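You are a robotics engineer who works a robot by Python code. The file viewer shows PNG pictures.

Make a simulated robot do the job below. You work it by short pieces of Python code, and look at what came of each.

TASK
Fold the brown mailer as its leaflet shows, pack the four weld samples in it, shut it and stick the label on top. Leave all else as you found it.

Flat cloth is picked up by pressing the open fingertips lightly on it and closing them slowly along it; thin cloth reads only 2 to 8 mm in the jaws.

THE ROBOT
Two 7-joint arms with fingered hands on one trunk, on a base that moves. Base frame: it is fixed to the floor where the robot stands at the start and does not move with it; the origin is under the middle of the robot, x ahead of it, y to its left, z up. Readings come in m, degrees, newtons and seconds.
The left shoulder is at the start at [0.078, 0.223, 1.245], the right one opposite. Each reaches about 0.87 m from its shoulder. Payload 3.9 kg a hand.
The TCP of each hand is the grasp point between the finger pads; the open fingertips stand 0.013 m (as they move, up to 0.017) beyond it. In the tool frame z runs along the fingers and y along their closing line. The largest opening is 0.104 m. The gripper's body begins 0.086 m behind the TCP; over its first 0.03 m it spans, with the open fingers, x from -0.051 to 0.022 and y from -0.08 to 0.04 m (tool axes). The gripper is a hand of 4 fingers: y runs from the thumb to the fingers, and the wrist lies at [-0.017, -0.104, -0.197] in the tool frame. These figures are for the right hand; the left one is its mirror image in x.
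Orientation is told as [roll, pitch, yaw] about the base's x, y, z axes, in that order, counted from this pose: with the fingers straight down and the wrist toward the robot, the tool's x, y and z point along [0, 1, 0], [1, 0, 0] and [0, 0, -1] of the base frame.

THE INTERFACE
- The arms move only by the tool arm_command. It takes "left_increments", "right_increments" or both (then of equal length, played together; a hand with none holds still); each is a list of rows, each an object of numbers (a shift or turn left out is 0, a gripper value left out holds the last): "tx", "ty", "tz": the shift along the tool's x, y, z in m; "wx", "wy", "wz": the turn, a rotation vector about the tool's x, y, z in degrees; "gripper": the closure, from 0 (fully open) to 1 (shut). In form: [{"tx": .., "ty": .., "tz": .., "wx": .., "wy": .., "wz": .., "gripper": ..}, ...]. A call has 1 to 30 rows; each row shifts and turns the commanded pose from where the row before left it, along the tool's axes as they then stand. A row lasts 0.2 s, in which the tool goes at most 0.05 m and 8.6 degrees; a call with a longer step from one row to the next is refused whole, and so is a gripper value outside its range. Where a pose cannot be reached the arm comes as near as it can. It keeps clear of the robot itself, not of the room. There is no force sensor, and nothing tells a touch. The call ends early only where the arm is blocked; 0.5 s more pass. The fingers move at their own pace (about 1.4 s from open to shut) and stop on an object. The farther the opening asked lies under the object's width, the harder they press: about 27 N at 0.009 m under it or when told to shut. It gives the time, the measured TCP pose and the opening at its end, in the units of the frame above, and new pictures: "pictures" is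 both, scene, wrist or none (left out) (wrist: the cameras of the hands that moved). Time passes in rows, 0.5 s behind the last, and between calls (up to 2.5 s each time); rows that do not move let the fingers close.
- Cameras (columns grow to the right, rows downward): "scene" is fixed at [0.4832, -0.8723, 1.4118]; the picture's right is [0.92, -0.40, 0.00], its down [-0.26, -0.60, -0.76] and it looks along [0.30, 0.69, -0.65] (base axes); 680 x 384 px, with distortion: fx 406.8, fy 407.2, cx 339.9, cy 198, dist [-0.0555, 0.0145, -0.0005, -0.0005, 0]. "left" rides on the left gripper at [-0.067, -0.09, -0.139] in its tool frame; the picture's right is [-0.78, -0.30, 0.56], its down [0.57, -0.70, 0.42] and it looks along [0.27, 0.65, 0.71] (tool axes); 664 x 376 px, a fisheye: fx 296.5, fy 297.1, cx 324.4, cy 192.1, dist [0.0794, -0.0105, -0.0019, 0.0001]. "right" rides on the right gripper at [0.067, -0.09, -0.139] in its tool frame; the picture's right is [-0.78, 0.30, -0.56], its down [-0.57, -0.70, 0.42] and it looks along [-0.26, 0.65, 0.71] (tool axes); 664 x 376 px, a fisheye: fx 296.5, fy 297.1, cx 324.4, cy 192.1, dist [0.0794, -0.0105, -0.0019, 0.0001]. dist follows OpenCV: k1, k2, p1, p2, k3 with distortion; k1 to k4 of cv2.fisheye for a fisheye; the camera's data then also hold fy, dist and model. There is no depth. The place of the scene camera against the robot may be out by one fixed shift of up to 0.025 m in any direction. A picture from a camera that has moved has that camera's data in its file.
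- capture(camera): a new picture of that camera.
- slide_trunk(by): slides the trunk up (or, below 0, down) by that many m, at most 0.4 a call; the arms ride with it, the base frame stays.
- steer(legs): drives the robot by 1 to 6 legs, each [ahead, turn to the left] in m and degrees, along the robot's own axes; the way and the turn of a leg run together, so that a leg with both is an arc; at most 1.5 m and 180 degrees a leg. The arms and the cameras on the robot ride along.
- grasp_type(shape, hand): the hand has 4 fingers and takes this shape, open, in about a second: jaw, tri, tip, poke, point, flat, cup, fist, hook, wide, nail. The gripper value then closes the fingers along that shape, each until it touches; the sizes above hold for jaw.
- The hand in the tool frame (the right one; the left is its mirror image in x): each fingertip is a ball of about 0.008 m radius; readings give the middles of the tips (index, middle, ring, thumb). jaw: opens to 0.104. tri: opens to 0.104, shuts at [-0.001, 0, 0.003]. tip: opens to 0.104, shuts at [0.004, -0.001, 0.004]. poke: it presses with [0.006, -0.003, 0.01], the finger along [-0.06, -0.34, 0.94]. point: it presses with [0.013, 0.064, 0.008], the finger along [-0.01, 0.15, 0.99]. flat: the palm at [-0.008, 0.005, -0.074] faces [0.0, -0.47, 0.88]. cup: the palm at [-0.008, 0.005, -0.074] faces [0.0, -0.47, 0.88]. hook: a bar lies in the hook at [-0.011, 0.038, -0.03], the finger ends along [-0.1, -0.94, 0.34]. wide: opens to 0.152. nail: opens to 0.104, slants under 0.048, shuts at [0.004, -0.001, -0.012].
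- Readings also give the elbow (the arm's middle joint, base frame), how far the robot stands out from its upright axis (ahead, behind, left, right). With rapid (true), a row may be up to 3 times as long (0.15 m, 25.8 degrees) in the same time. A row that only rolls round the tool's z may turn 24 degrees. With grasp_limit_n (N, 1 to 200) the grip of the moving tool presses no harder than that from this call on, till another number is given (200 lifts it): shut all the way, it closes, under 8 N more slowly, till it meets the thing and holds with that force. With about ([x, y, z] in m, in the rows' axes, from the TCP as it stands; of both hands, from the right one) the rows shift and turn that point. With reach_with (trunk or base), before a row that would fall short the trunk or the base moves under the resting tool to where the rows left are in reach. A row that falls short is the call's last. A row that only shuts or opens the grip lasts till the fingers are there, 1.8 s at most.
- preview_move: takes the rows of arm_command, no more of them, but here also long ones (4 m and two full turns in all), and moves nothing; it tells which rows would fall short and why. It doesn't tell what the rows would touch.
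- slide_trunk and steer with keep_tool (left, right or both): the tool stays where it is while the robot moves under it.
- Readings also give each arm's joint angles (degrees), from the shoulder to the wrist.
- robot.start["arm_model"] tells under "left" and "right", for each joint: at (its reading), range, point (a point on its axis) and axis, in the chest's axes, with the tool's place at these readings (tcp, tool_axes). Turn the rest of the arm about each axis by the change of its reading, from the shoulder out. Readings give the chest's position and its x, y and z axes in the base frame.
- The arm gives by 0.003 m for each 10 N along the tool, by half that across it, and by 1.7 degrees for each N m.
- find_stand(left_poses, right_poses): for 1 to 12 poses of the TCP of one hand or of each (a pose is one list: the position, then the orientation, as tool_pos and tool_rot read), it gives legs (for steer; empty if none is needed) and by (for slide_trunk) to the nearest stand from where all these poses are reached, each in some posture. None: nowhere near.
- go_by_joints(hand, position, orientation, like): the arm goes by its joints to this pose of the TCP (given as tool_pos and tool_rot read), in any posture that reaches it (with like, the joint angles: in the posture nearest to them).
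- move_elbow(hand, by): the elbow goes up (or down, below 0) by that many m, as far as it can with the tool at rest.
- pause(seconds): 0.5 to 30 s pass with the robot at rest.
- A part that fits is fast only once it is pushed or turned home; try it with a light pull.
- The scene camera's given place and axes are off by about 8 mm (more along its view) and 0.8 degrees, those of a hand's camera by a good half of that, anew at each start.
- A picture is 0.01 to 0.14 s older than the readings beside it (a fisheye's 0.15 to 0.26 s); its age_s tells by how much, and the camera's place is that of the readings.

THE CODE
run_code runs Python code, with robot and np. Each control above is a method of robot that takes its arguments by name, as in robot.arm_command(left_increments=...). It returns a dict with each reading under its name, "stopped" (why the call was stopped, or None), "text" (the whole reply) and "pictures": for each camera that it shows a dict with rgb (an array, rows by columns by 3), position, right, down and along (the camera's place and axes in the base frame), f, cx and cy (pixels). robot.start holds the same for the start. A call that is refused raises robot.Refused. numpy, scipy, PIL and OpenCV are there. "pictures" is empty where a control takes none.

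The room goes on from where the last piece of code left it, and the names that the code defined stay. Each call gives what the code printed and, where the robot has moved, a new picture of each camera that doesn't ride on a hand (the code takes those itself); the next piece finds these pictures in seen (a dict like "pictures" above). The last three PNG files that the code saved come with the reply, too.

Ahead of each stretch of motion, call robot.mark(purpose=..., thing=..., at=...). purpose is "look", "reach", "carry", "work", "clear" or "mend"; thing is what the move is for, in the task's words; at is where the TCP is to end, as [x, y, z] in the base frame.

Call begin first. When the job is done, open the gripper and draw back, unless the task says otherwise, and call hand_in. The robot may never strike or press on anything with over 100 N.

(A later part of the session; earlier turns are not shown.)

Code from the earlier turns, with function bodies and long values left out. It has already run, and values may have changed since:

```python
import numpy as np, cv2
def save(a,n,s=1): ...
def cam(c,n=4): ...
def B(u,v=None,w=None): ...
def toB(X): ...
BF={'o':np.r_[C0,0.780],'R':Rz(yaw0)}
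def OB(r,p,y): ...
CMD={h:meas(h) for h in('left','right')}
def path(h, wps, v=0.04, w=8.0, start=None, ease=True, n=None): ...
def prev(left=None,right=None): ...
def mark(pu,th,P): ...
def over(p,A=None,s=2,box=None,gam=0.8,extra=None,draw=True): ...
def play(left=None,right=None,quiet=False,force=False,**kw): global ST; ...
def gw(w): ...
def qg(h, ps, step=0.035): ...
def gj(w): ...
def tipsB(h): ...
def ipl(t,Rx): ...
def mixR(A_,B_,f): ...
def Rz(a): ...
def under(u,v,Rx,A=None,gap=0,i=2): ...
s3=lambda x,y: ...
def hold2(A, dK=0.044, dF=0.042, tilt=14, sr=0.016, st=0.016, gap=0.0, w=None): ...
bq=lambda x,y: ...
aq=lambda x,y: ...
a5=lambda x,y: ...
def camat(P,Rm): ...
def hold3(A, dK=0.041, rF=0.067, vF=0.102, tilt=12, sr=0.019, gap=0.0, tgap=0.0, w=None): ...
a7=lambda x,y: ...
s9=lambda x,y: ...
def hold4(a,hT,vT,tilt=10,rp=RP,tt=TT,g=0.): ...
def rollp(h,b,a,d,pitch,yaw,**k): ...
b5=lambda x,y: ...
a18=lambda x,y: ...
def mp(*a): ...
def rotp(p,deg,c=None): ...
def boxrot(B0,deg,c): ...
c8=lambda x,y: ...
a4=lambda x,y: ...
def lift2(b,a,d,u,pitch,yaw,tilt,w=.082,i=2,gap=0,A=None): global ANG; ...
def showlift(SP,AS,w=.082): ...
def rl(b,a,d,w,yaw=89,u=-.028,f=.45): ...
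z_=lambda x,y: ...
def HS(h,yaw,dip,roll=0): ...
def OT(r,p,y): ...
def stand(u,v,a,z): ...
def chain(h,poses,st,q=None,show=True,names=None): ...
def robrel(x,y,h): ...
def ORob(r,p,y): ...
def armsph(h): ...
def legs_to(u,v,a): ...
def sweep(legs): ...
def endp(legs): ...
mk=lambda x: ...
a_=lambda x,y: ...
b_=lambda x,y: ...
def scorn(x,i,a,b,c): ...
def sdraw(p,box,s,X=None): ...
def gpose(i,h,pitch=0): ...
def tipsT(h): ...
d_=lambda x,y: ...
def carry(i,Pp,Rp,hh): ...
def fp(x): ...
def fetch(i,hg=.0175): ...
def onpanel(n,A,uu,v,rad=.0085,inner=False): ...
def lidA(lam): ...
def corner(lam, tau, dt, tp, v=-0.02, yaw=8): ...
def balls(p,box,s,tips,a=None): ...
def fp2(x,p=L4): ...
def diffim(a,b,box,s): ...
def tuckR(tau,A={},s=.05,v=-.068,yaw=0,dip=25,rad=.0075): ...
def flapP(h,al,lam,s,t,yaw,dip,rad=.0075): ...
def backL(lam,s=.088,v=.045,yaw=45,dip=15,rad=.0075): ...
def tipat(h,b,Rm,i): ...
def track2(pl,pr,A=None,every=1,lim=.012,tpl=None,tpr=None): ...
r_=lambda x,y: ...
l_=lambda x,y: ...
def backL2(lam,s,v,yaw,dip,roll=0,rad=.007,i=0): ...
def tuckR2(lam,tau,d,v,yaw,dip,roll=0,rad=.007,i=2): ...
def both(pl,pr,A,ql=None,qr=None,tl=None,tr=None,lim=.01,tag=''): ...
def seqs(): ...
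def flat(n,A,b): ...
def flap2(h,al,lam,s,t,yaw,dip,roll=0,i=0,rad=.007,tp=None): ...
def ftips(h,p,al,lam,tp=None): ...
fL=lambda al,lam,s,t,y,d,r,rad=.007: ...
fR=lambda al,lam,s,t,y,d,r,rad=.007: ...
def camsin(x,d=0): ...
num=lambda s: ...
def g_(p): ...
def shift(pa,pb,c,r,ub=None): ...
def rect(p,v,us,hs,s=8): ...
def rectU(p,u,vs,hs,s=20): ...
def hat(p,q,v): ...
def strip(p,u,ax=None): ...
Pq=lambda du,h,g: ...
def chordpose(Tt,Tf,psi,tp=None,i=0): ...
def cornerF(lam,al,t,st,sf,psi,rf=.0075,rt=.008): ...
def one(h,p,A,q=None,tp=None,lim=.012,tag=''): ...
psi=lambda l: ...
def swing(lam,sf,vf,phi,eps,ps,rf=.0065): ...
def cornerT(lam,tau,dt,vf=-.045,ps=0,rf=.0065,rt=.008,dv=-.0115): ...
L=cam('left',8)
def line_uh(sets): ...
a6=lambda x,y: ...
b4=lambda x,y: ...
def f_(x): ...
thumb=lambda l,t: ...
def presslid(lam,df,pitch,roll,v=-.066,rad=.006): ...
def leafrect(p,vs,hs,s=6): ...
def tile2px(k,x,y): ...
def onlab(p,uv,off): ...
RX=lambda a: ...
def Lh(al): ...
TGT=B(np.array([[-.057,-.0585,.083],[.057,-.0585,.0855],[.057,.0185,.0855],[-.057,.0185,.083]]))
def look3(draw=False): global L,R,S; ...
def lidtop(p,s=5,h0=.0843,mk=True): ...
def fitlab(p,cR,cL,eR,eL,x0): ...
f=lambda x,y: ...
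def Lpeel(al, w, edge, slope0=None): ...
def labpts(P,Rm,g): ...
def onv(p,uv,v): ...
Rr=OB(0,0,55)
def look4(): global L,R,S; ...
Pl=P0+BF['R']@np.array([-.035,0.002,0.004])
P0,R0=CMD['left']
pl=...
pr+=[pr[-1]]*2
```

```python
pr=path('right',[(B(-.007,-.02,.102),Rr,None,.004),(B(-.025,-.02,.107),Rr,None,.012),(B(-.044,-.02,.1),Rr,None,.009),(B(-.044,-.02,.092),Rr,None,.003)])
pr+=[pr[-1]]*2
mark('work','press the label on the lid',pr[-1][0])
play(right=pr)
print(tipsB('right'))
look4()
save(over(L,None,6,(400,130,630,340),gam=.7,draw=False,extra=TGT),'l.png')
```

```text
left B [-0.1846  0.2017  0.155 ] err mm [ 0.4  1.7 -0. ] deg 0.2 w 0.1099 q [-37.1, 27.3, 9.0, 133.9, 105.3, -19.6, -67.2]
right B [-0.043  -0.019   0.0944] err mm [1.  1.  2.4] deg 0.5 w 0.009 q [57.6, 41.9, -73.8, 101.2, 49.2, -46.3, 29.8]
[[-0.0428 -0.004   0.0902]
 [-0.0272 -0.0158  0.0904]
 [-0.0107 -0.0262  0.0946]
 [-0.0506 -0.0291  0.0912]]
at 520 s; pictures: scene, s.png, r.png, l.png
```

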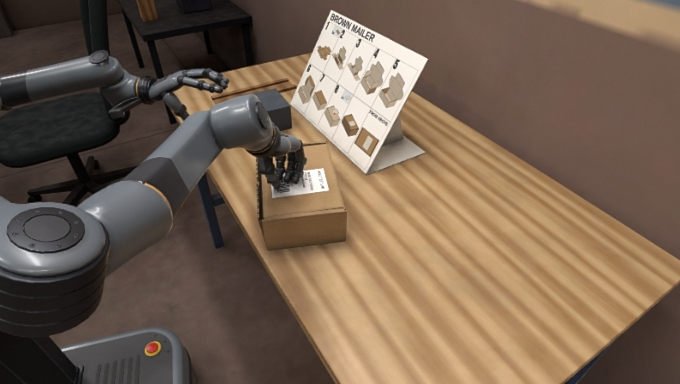

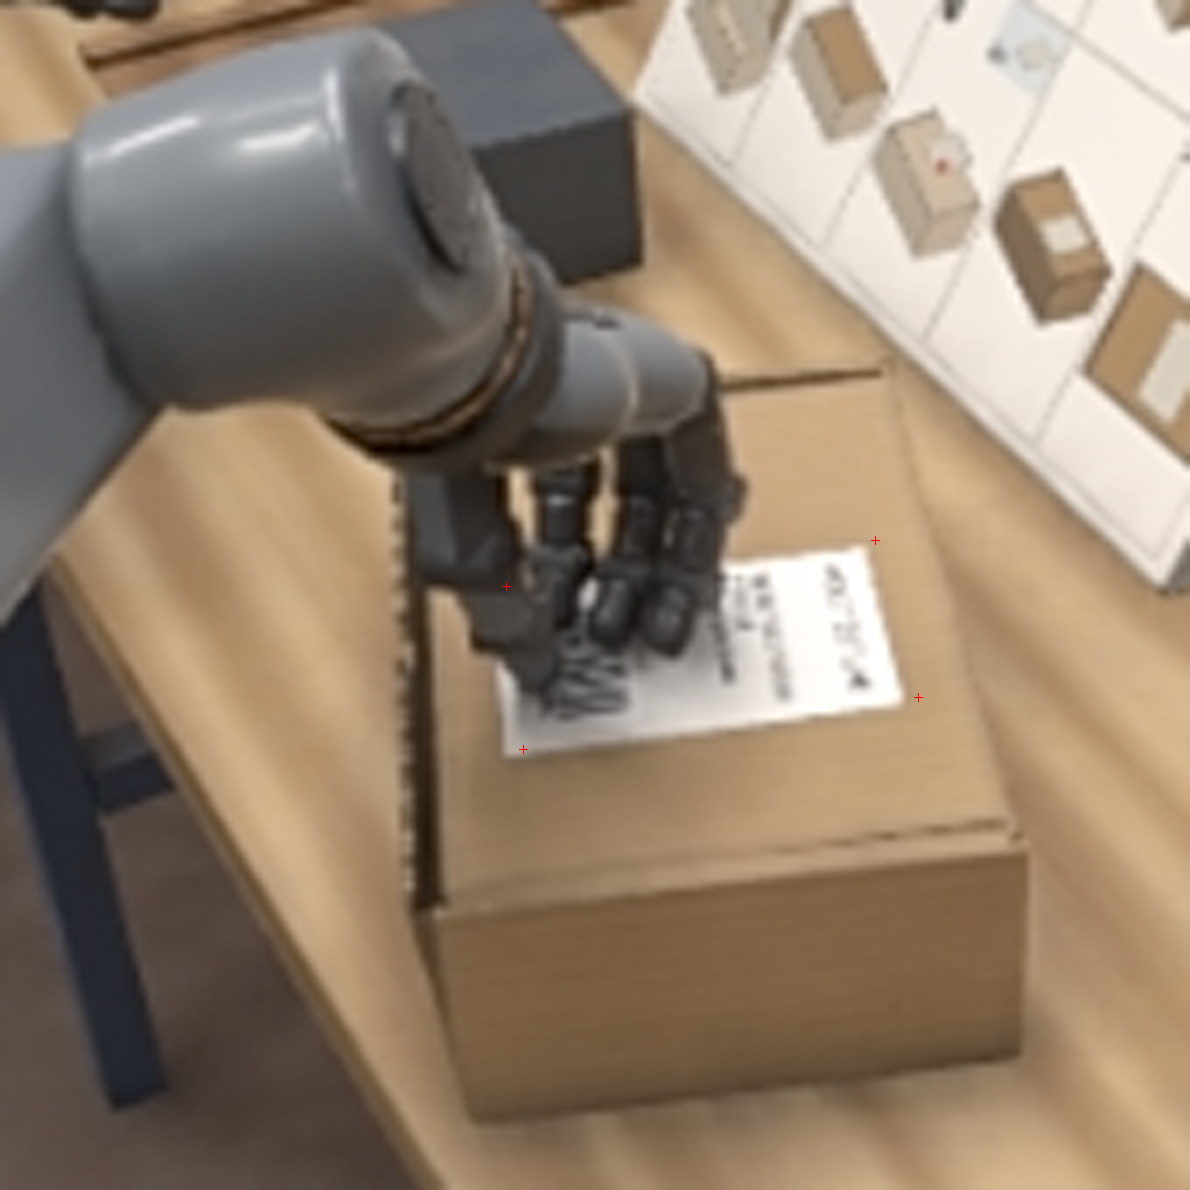

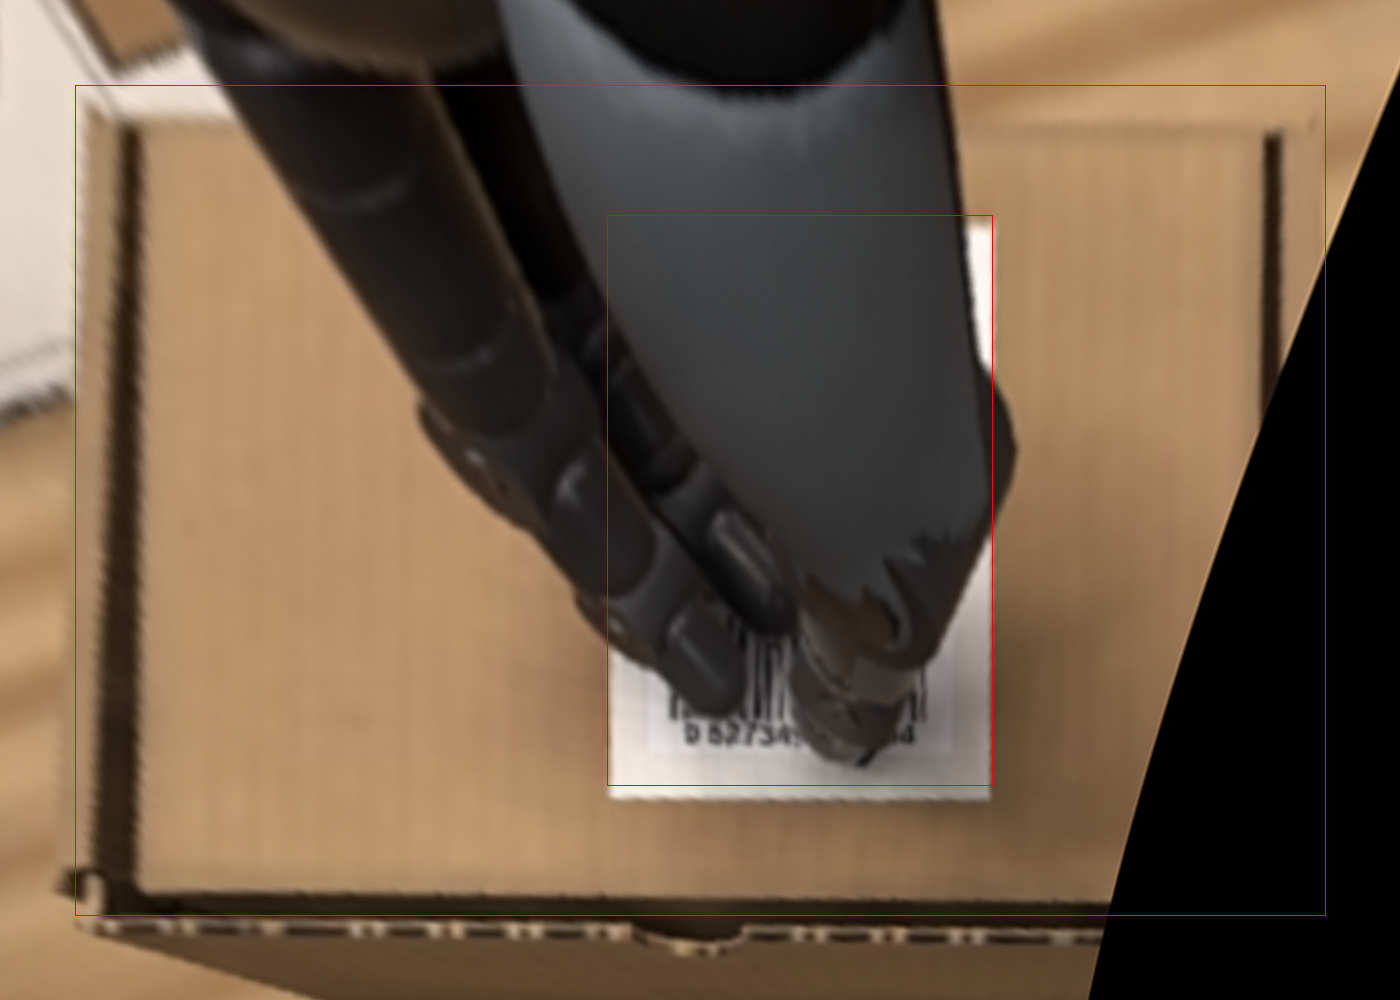

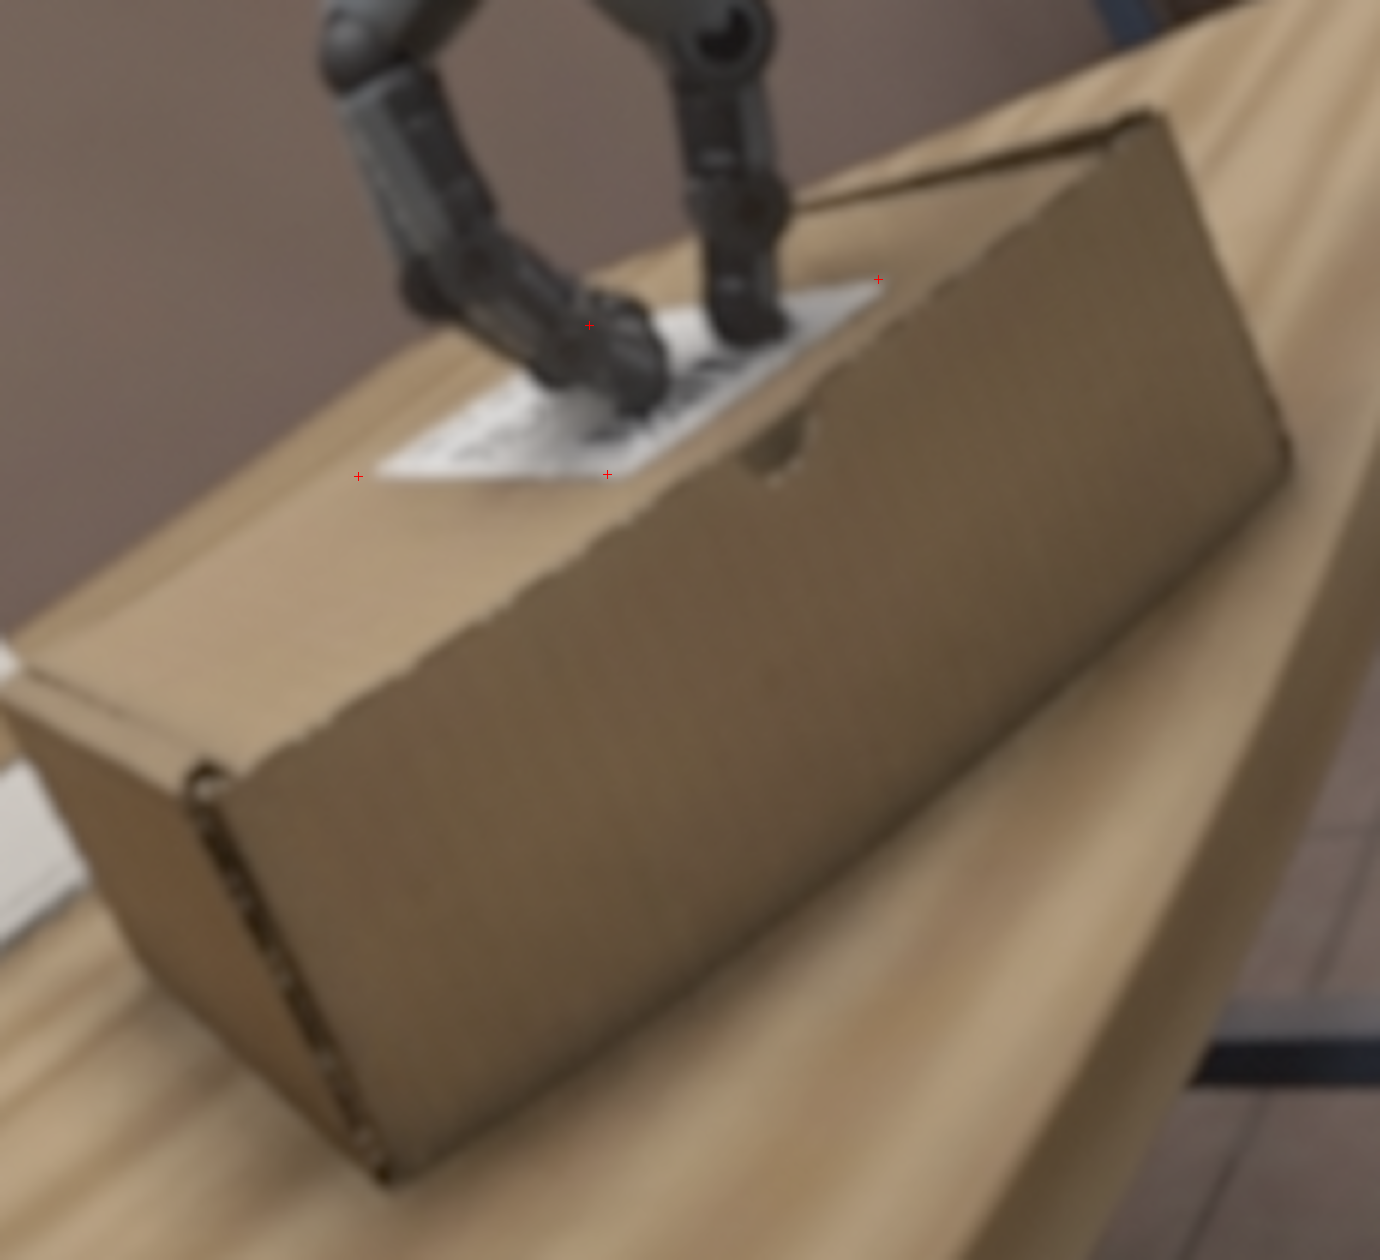

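```python
Sb=cam('scene',8);Lb0=cam('left',8)
pr=path('right',[(B(-.044,-.011,.0925),Rr,None,.003)])
mark('work','rub the label lightly to check that it holds',pr[-1][0])
play(right=pr)
print(tipsB('right'))
look4()
S=cam('scene',8);L=cam('left',8)
save(np.hstack([over(Sb,None,9,(250,150,335,215),draw=False,extra=TGT),over(S,None,9,(250,150,335,215),draw=False,extra=TGT)]),'s.png')
save(np.vstack([over(Lb0,None,9,(450,150,600,225),gam=.7,draw=False),over(L,None,9,(450,150,600,225),gam=.7,draw=False)]),'l.png')
```

```text
left B [-0.1845  0.2015  0.1551] err mm [0.5 1.5 0.1] deg 0.2 w 0.1099 q [-37.1, 27.3, 9.0, 134.0, 105.3, -19.6, -67.2]
right B [-0.043  -0.0121  0.095 ] err mm [ 1.  -1.1  2.5] deg 0.3 w 0.0086 q [58.0, 40.5, -73.9, 100.2, 49.1, -46.9, 30.1]
[[-0.0432  0.0021  0.0918]
 [-0.0272 -0.009   0.091 ]
 [-0.0107 -0.0194  0.0952]
 [-0.0509 -0.0211  0.0915]]
at 521 s; pictures: scene, r.png, s.png, l.png
```

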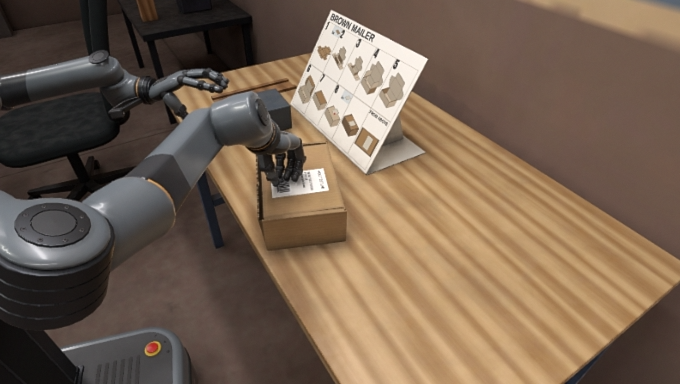

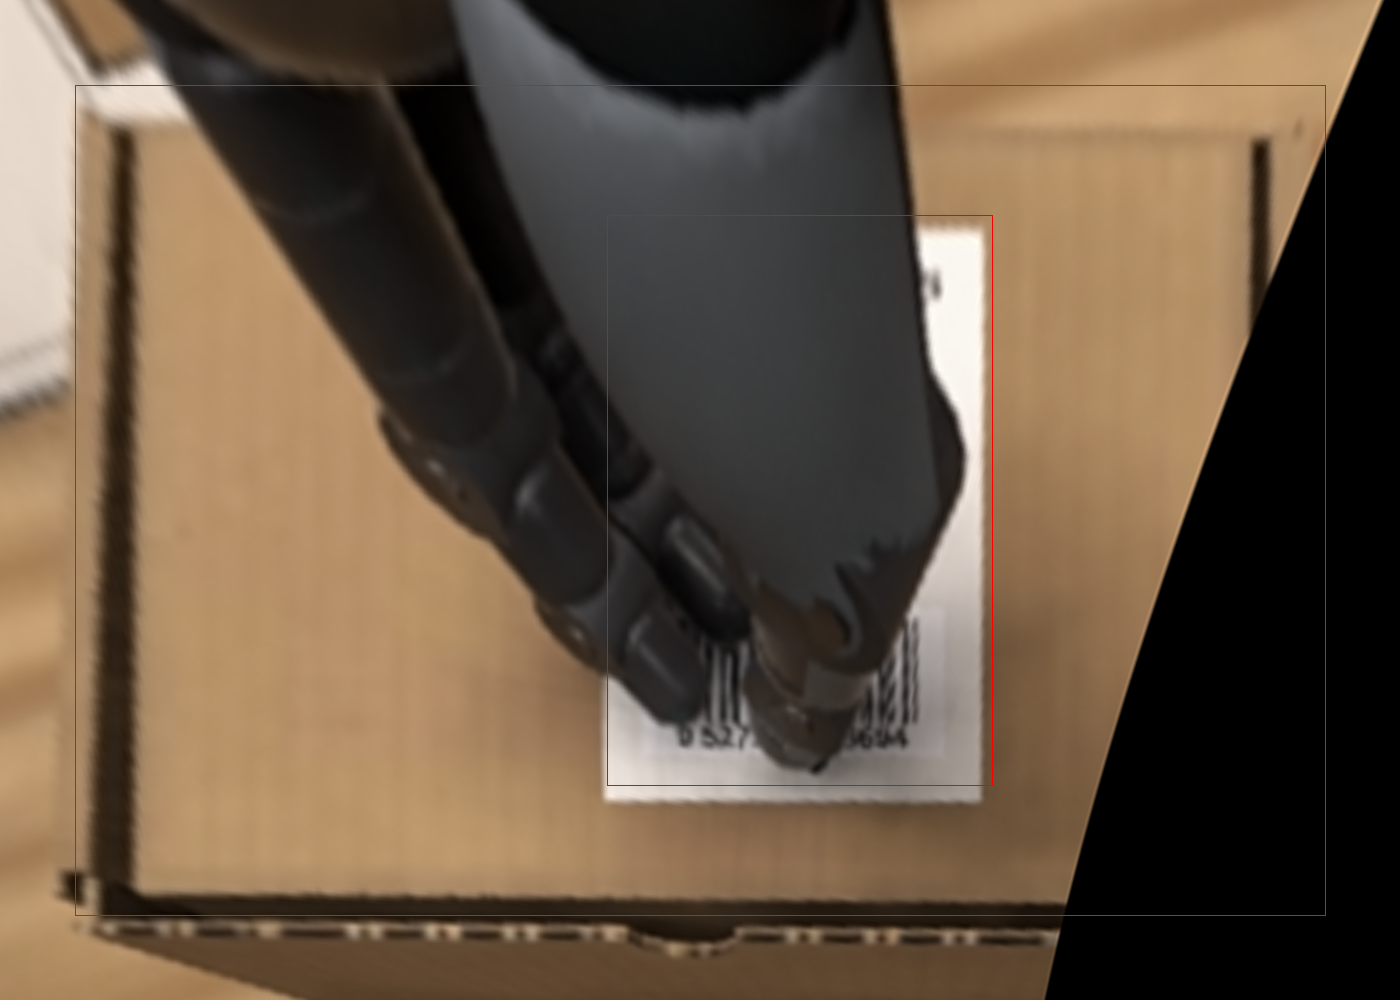

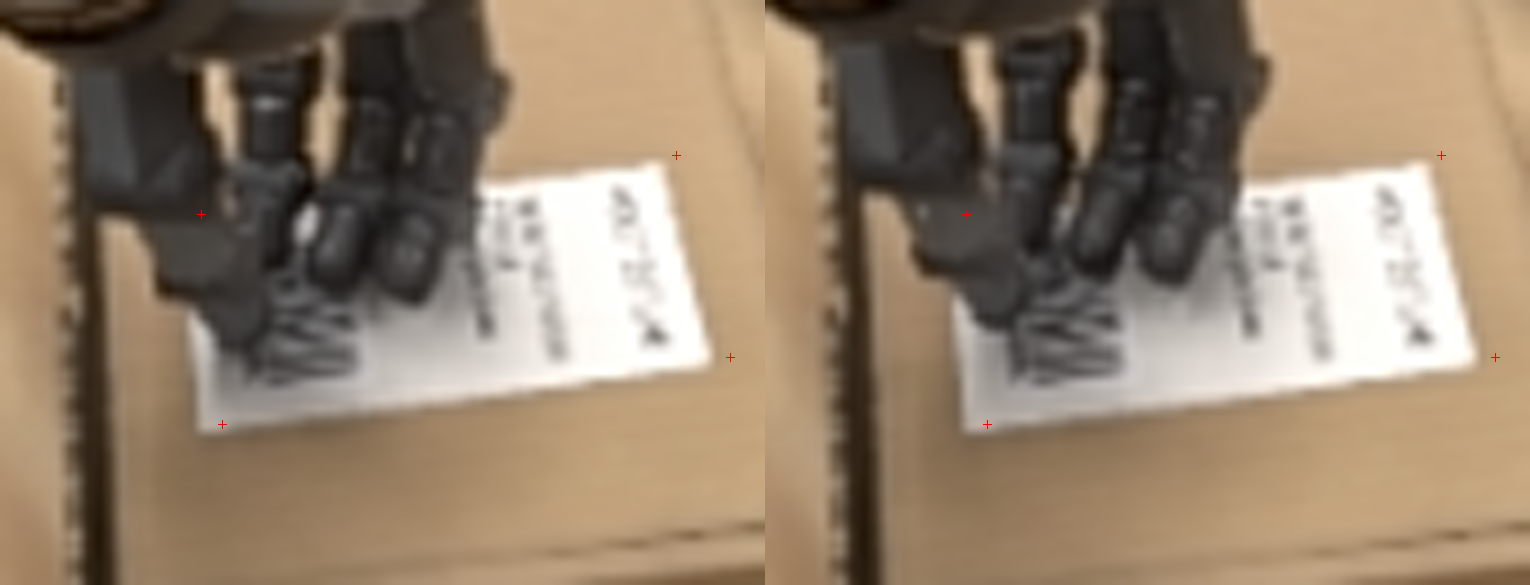

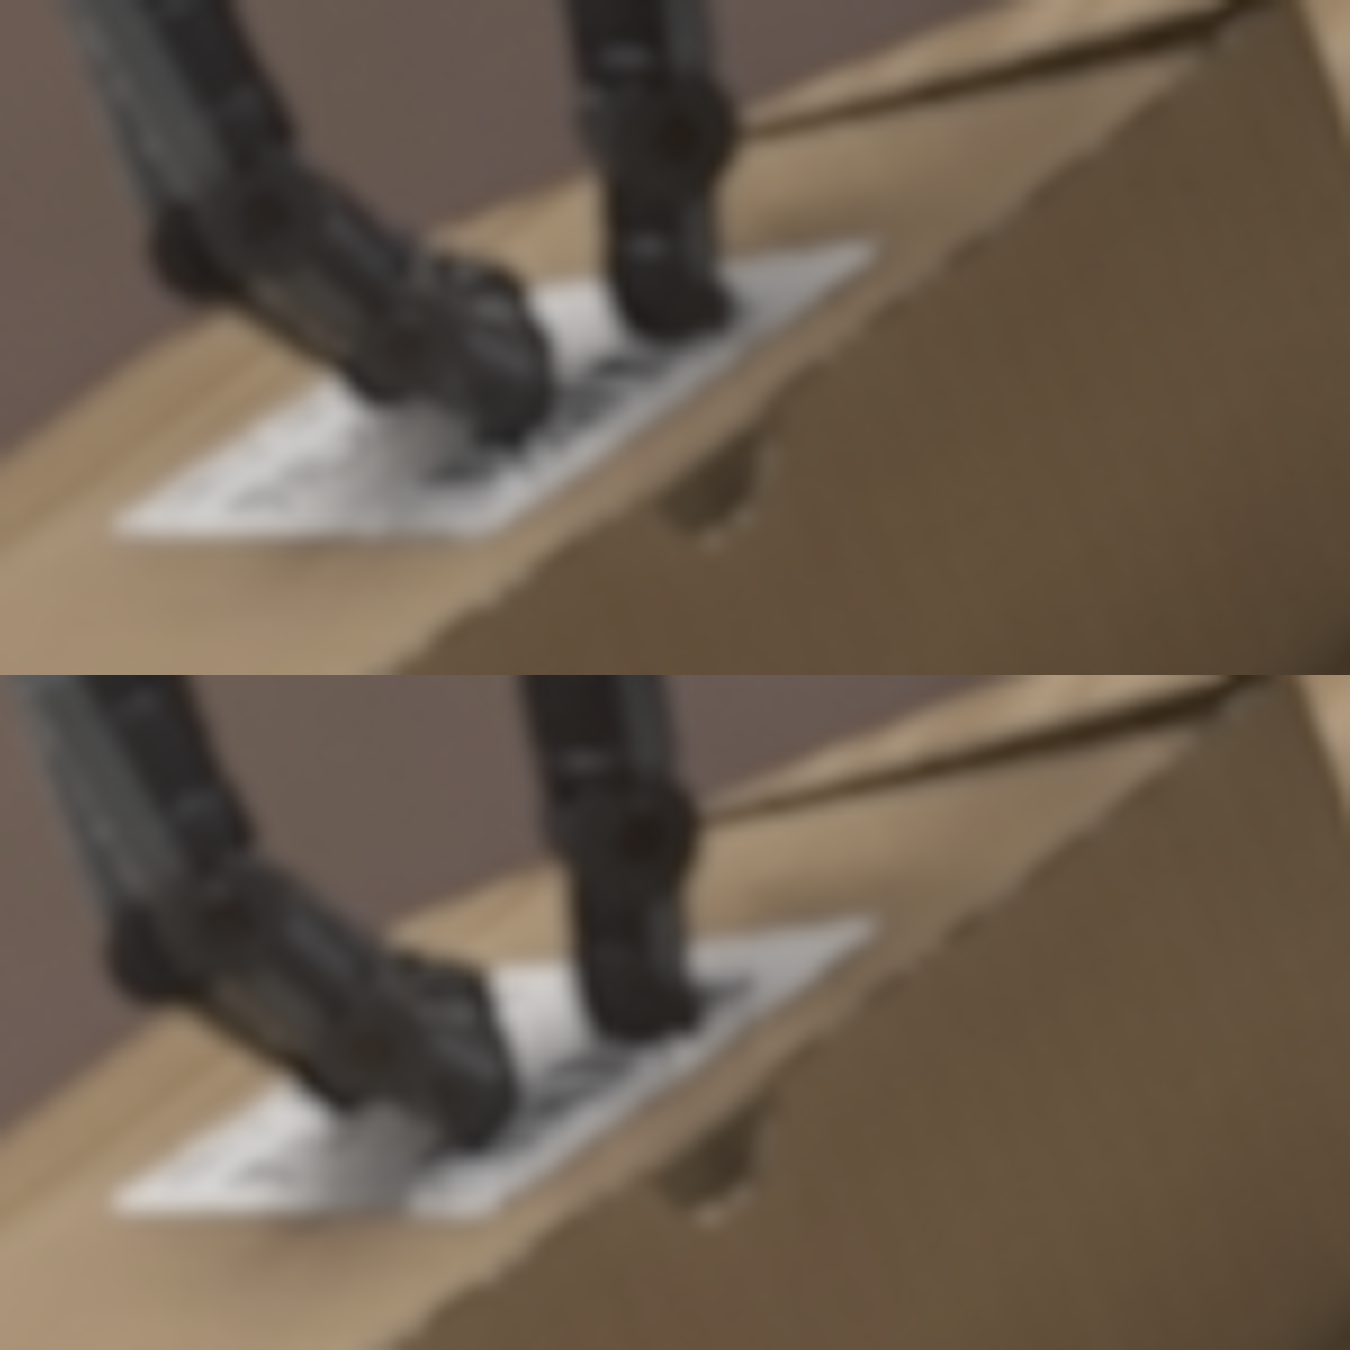

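```python
pr=path('right',[(B(-.044,-.012,.090),Rr,None,.003)]);pr+=[pr[-1]]*2
mark('work','press the label on the lid',pr[-1][0])
play(right=pr)
pr=path('right',[(B(-.043,-.013,.101),Rr,None,.004),(B(-.025,-.02,.106),Rr,None,.012),(B(-.006,-.026,.101),Rr,None,.009),(B(-.006,-.026,.0918),Rr,None,.003)])
pr+=[pr[-1]]*2
mark('work','press the label on the lid',pr[-1][0])
play(right=pr)
look4()
save(over(L,None,6,(400,130,630,340),gam=.7,draw=False,extra=TGT),'l.png')
```

```text
left B [-0.1848  0.2019  0.1552] err mm [0.2 1.9 0.2] deg 0.2 w 0.1099 q [-37.1, 27.3, 9.0, 134.0, 105.3, -19.6, -67.2]
right B [-0.0432 -0.0111  0.0952] err mm [0.8 0.9 5.2] deg 0.4 w 0.0101 q [57.9, 40.5, -73.9, 100.2, 48.7, -46.7, 30.3]
left B [-0.1851  0.2015  0.1553] err mm [-0.1  1.5  0.3] deg 0.2 w 0.1099 q [-37.1, 27.3, 9.0, 133.9, 105.3, -19.6, -67.2]
right B [-0.0059 -0.0256  0.0967] err mm [0.1 0.4 4.9] deg 0.3 w 0.0081 q [60.0, 39.9, -72.9, 93.3, 56.4, -44.8, 22.4]
at 525 s; pictures: scene, s.png, r.png, l.png
```

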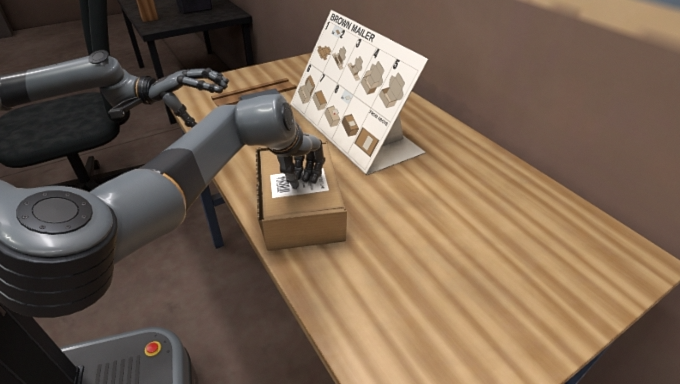

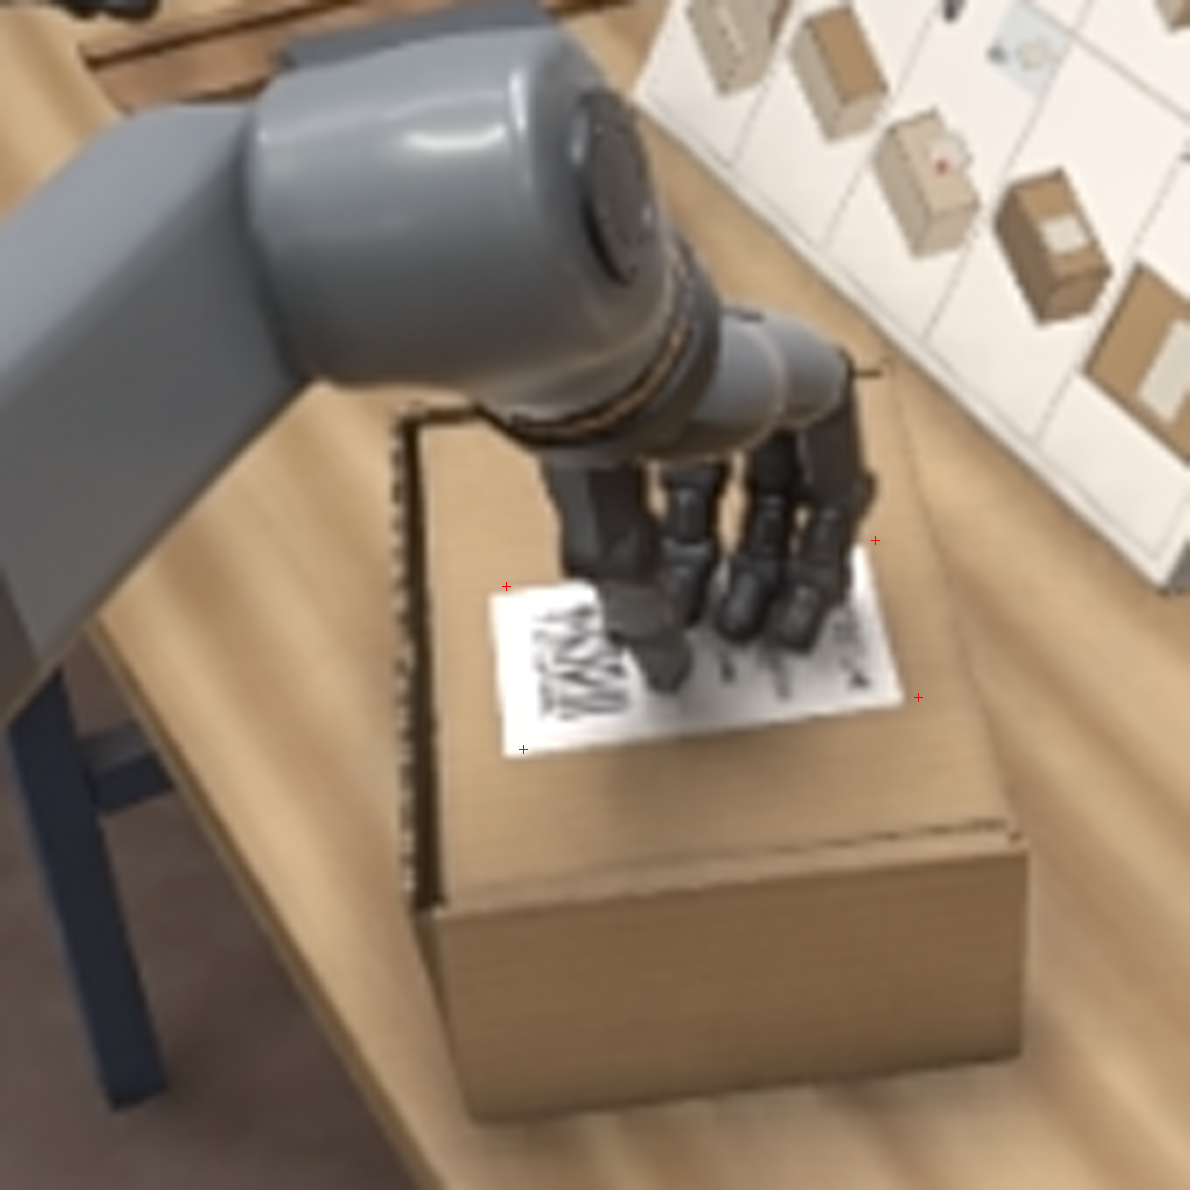

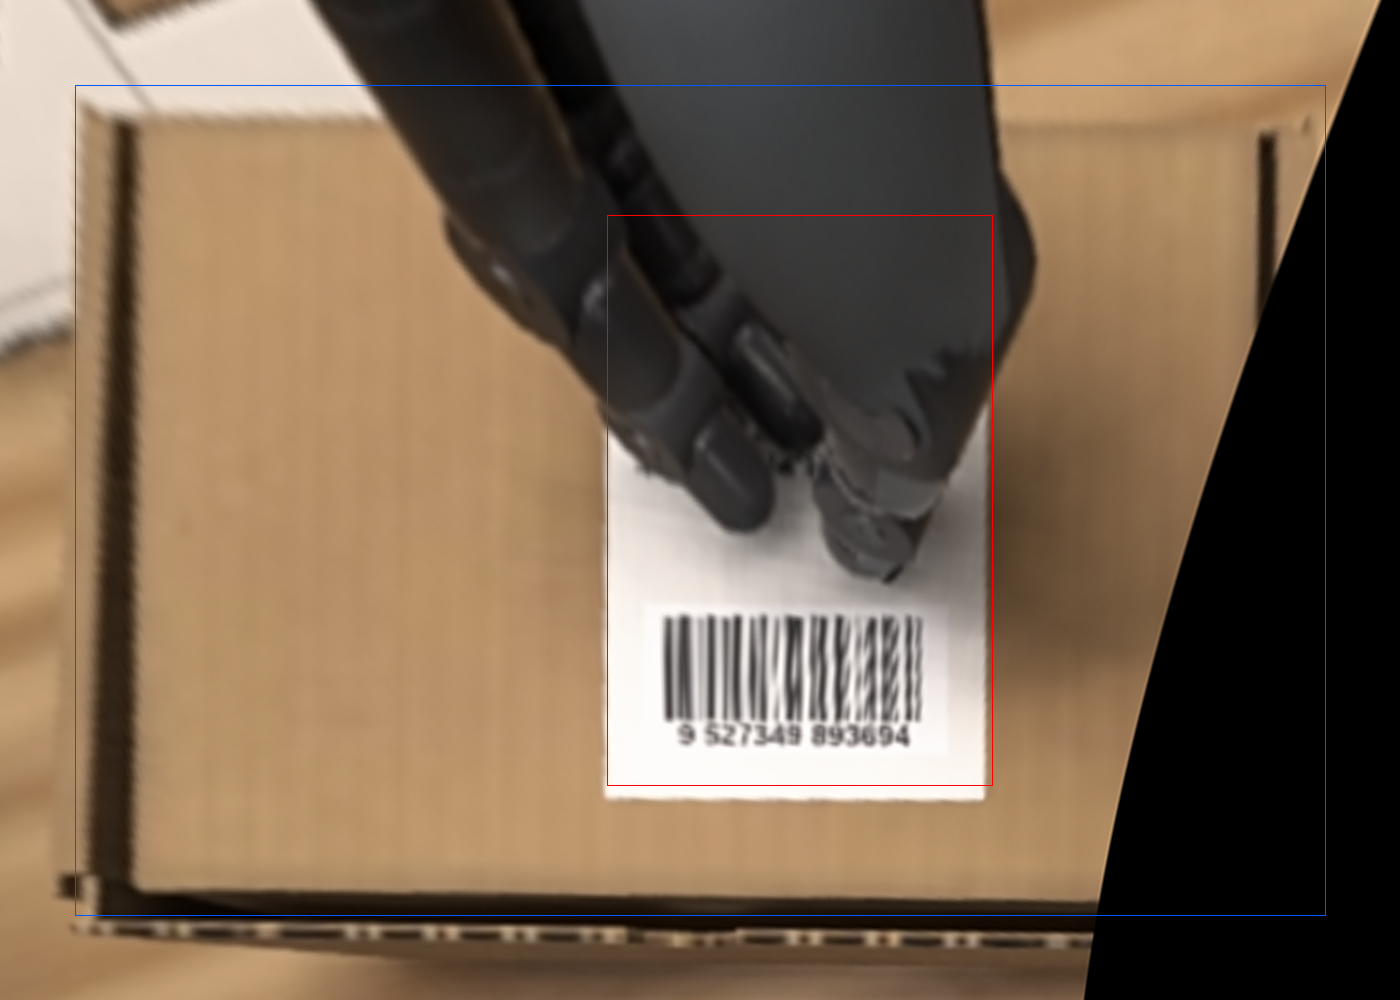

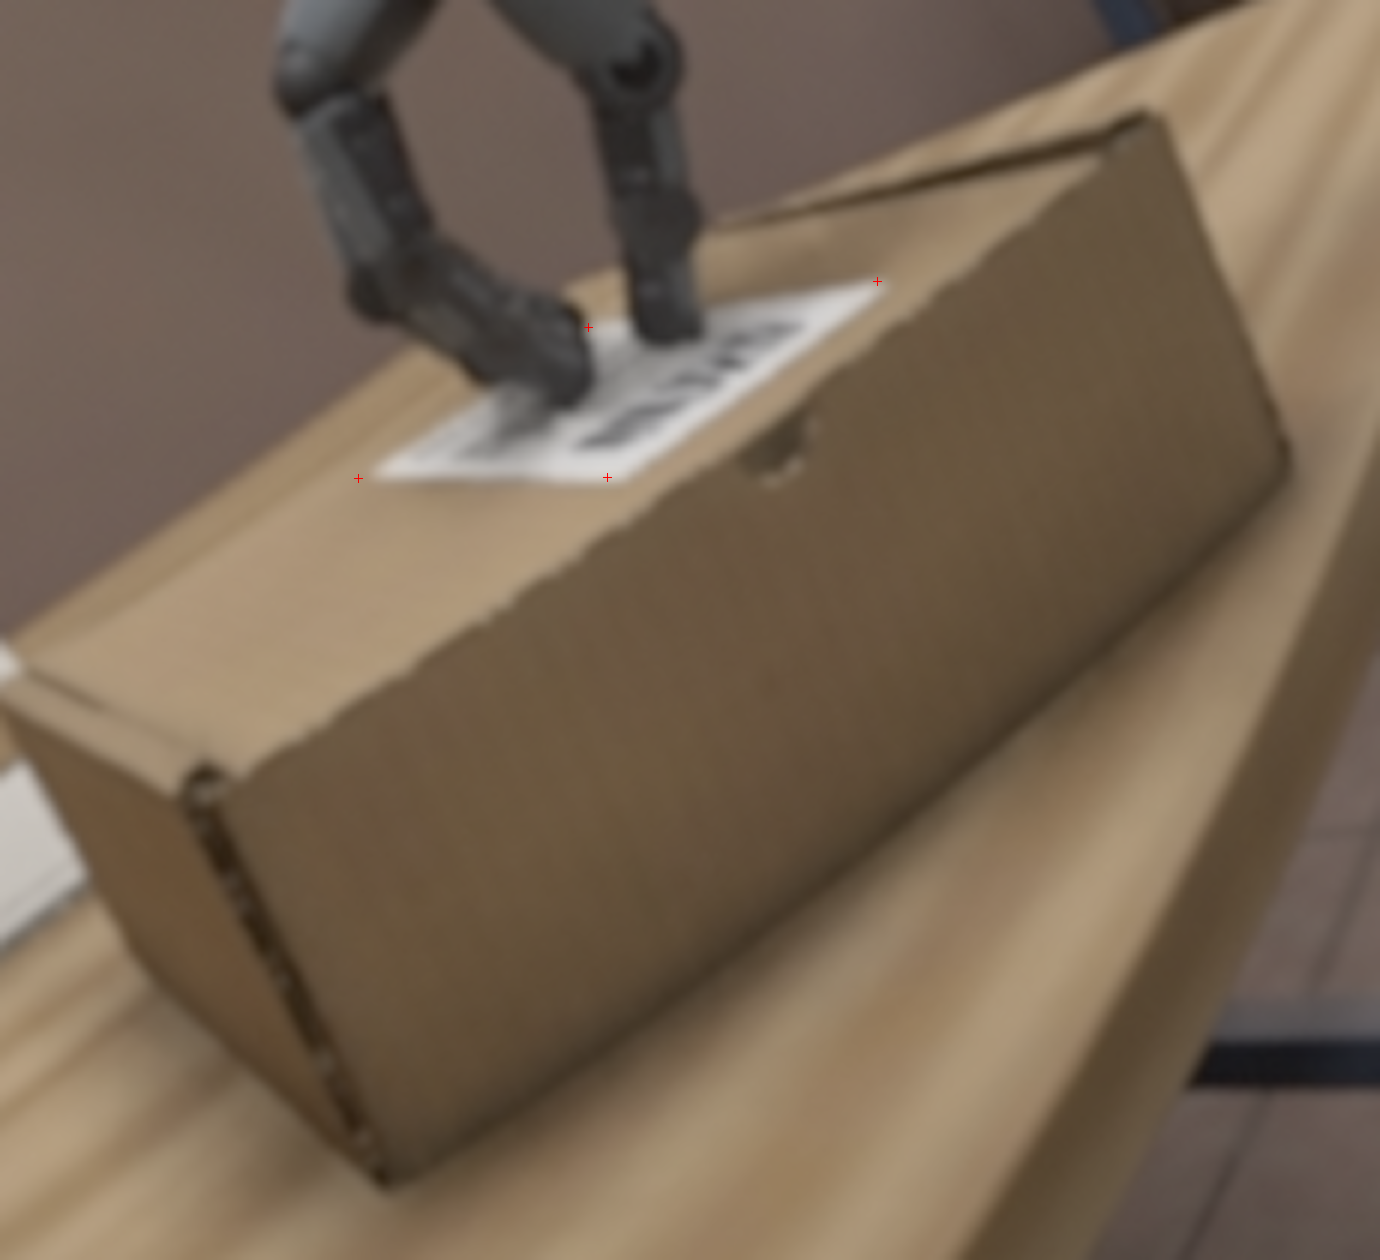

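```python
pr=path('right',[(B(-.006,-.026,.101),Rr,None,.004),(B(-.007,-.027,.118),Rr,None,.008)])
mark('clear','label',pr[-1][0])
play(right=pr)
look4()
save(over(L,None,6,(400,130,630,340),gam=.7,draw=False,extra=TGT),'l.png')
prz=qg('right',path('right',[(B(-.03,-.07,.165),OB(0,-4,52),gj(.04),.03),(B(-.09,-.19,.215),OB(0,-12,42),0.,.035)]))
track2(None,prz,None,1,.03);r=prev(right=prz)
```

```text
left B [-0.1842  0.2019  0.1549] err mm [ 0.8  1.9 -0.1] deg 0.2 w 0.1099 q [-37.1, 27.4, 9.0, 134.0, 105.3, -19.5, -67.1]
right B [-0.0076 -0.0268  0.1185] err mm [-0.6  0.2  0.5] deg 0.2 w 0.008 q [61.2, 41.7, -71.4, 96.1, 57.9, -47.0, 22.7]
0 LR215  | r [-0.008, -0.017, 0.125] q4 98 m45 
1 LR225  | r [-0.014, -0.029, 0.146] q4 105 m38 
2 LR236  | r [-0.02, -0.042, 0.163] q4 111 m32 
3 LR250  | r [-0.026, -0.059, 0.179] q4 117 m26 
4 LR268  | r [-0.033, -0.078, 0.193] q4 123 m20 
5 LR287  | r [-0.041, -0.101, 0.207] q4 129 m14 
6 LR309  | r [-0.049, -0.127, 0.219] q4 134 m9 
7 LR321  | r [-0.054, -0.141, 0.224] q4 137 m6 
8 rows: every row is in reach
right fingertips at the last pose, as now bent (base frame): [[0.56, -0.373, 0.994], [0.569, -0.389, 0.994], [0.578, -0.406, 0.997], [0.542, -0.392, 0.989]]
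at 527 s; pictures: scene, s.png, r.png, l.png
```

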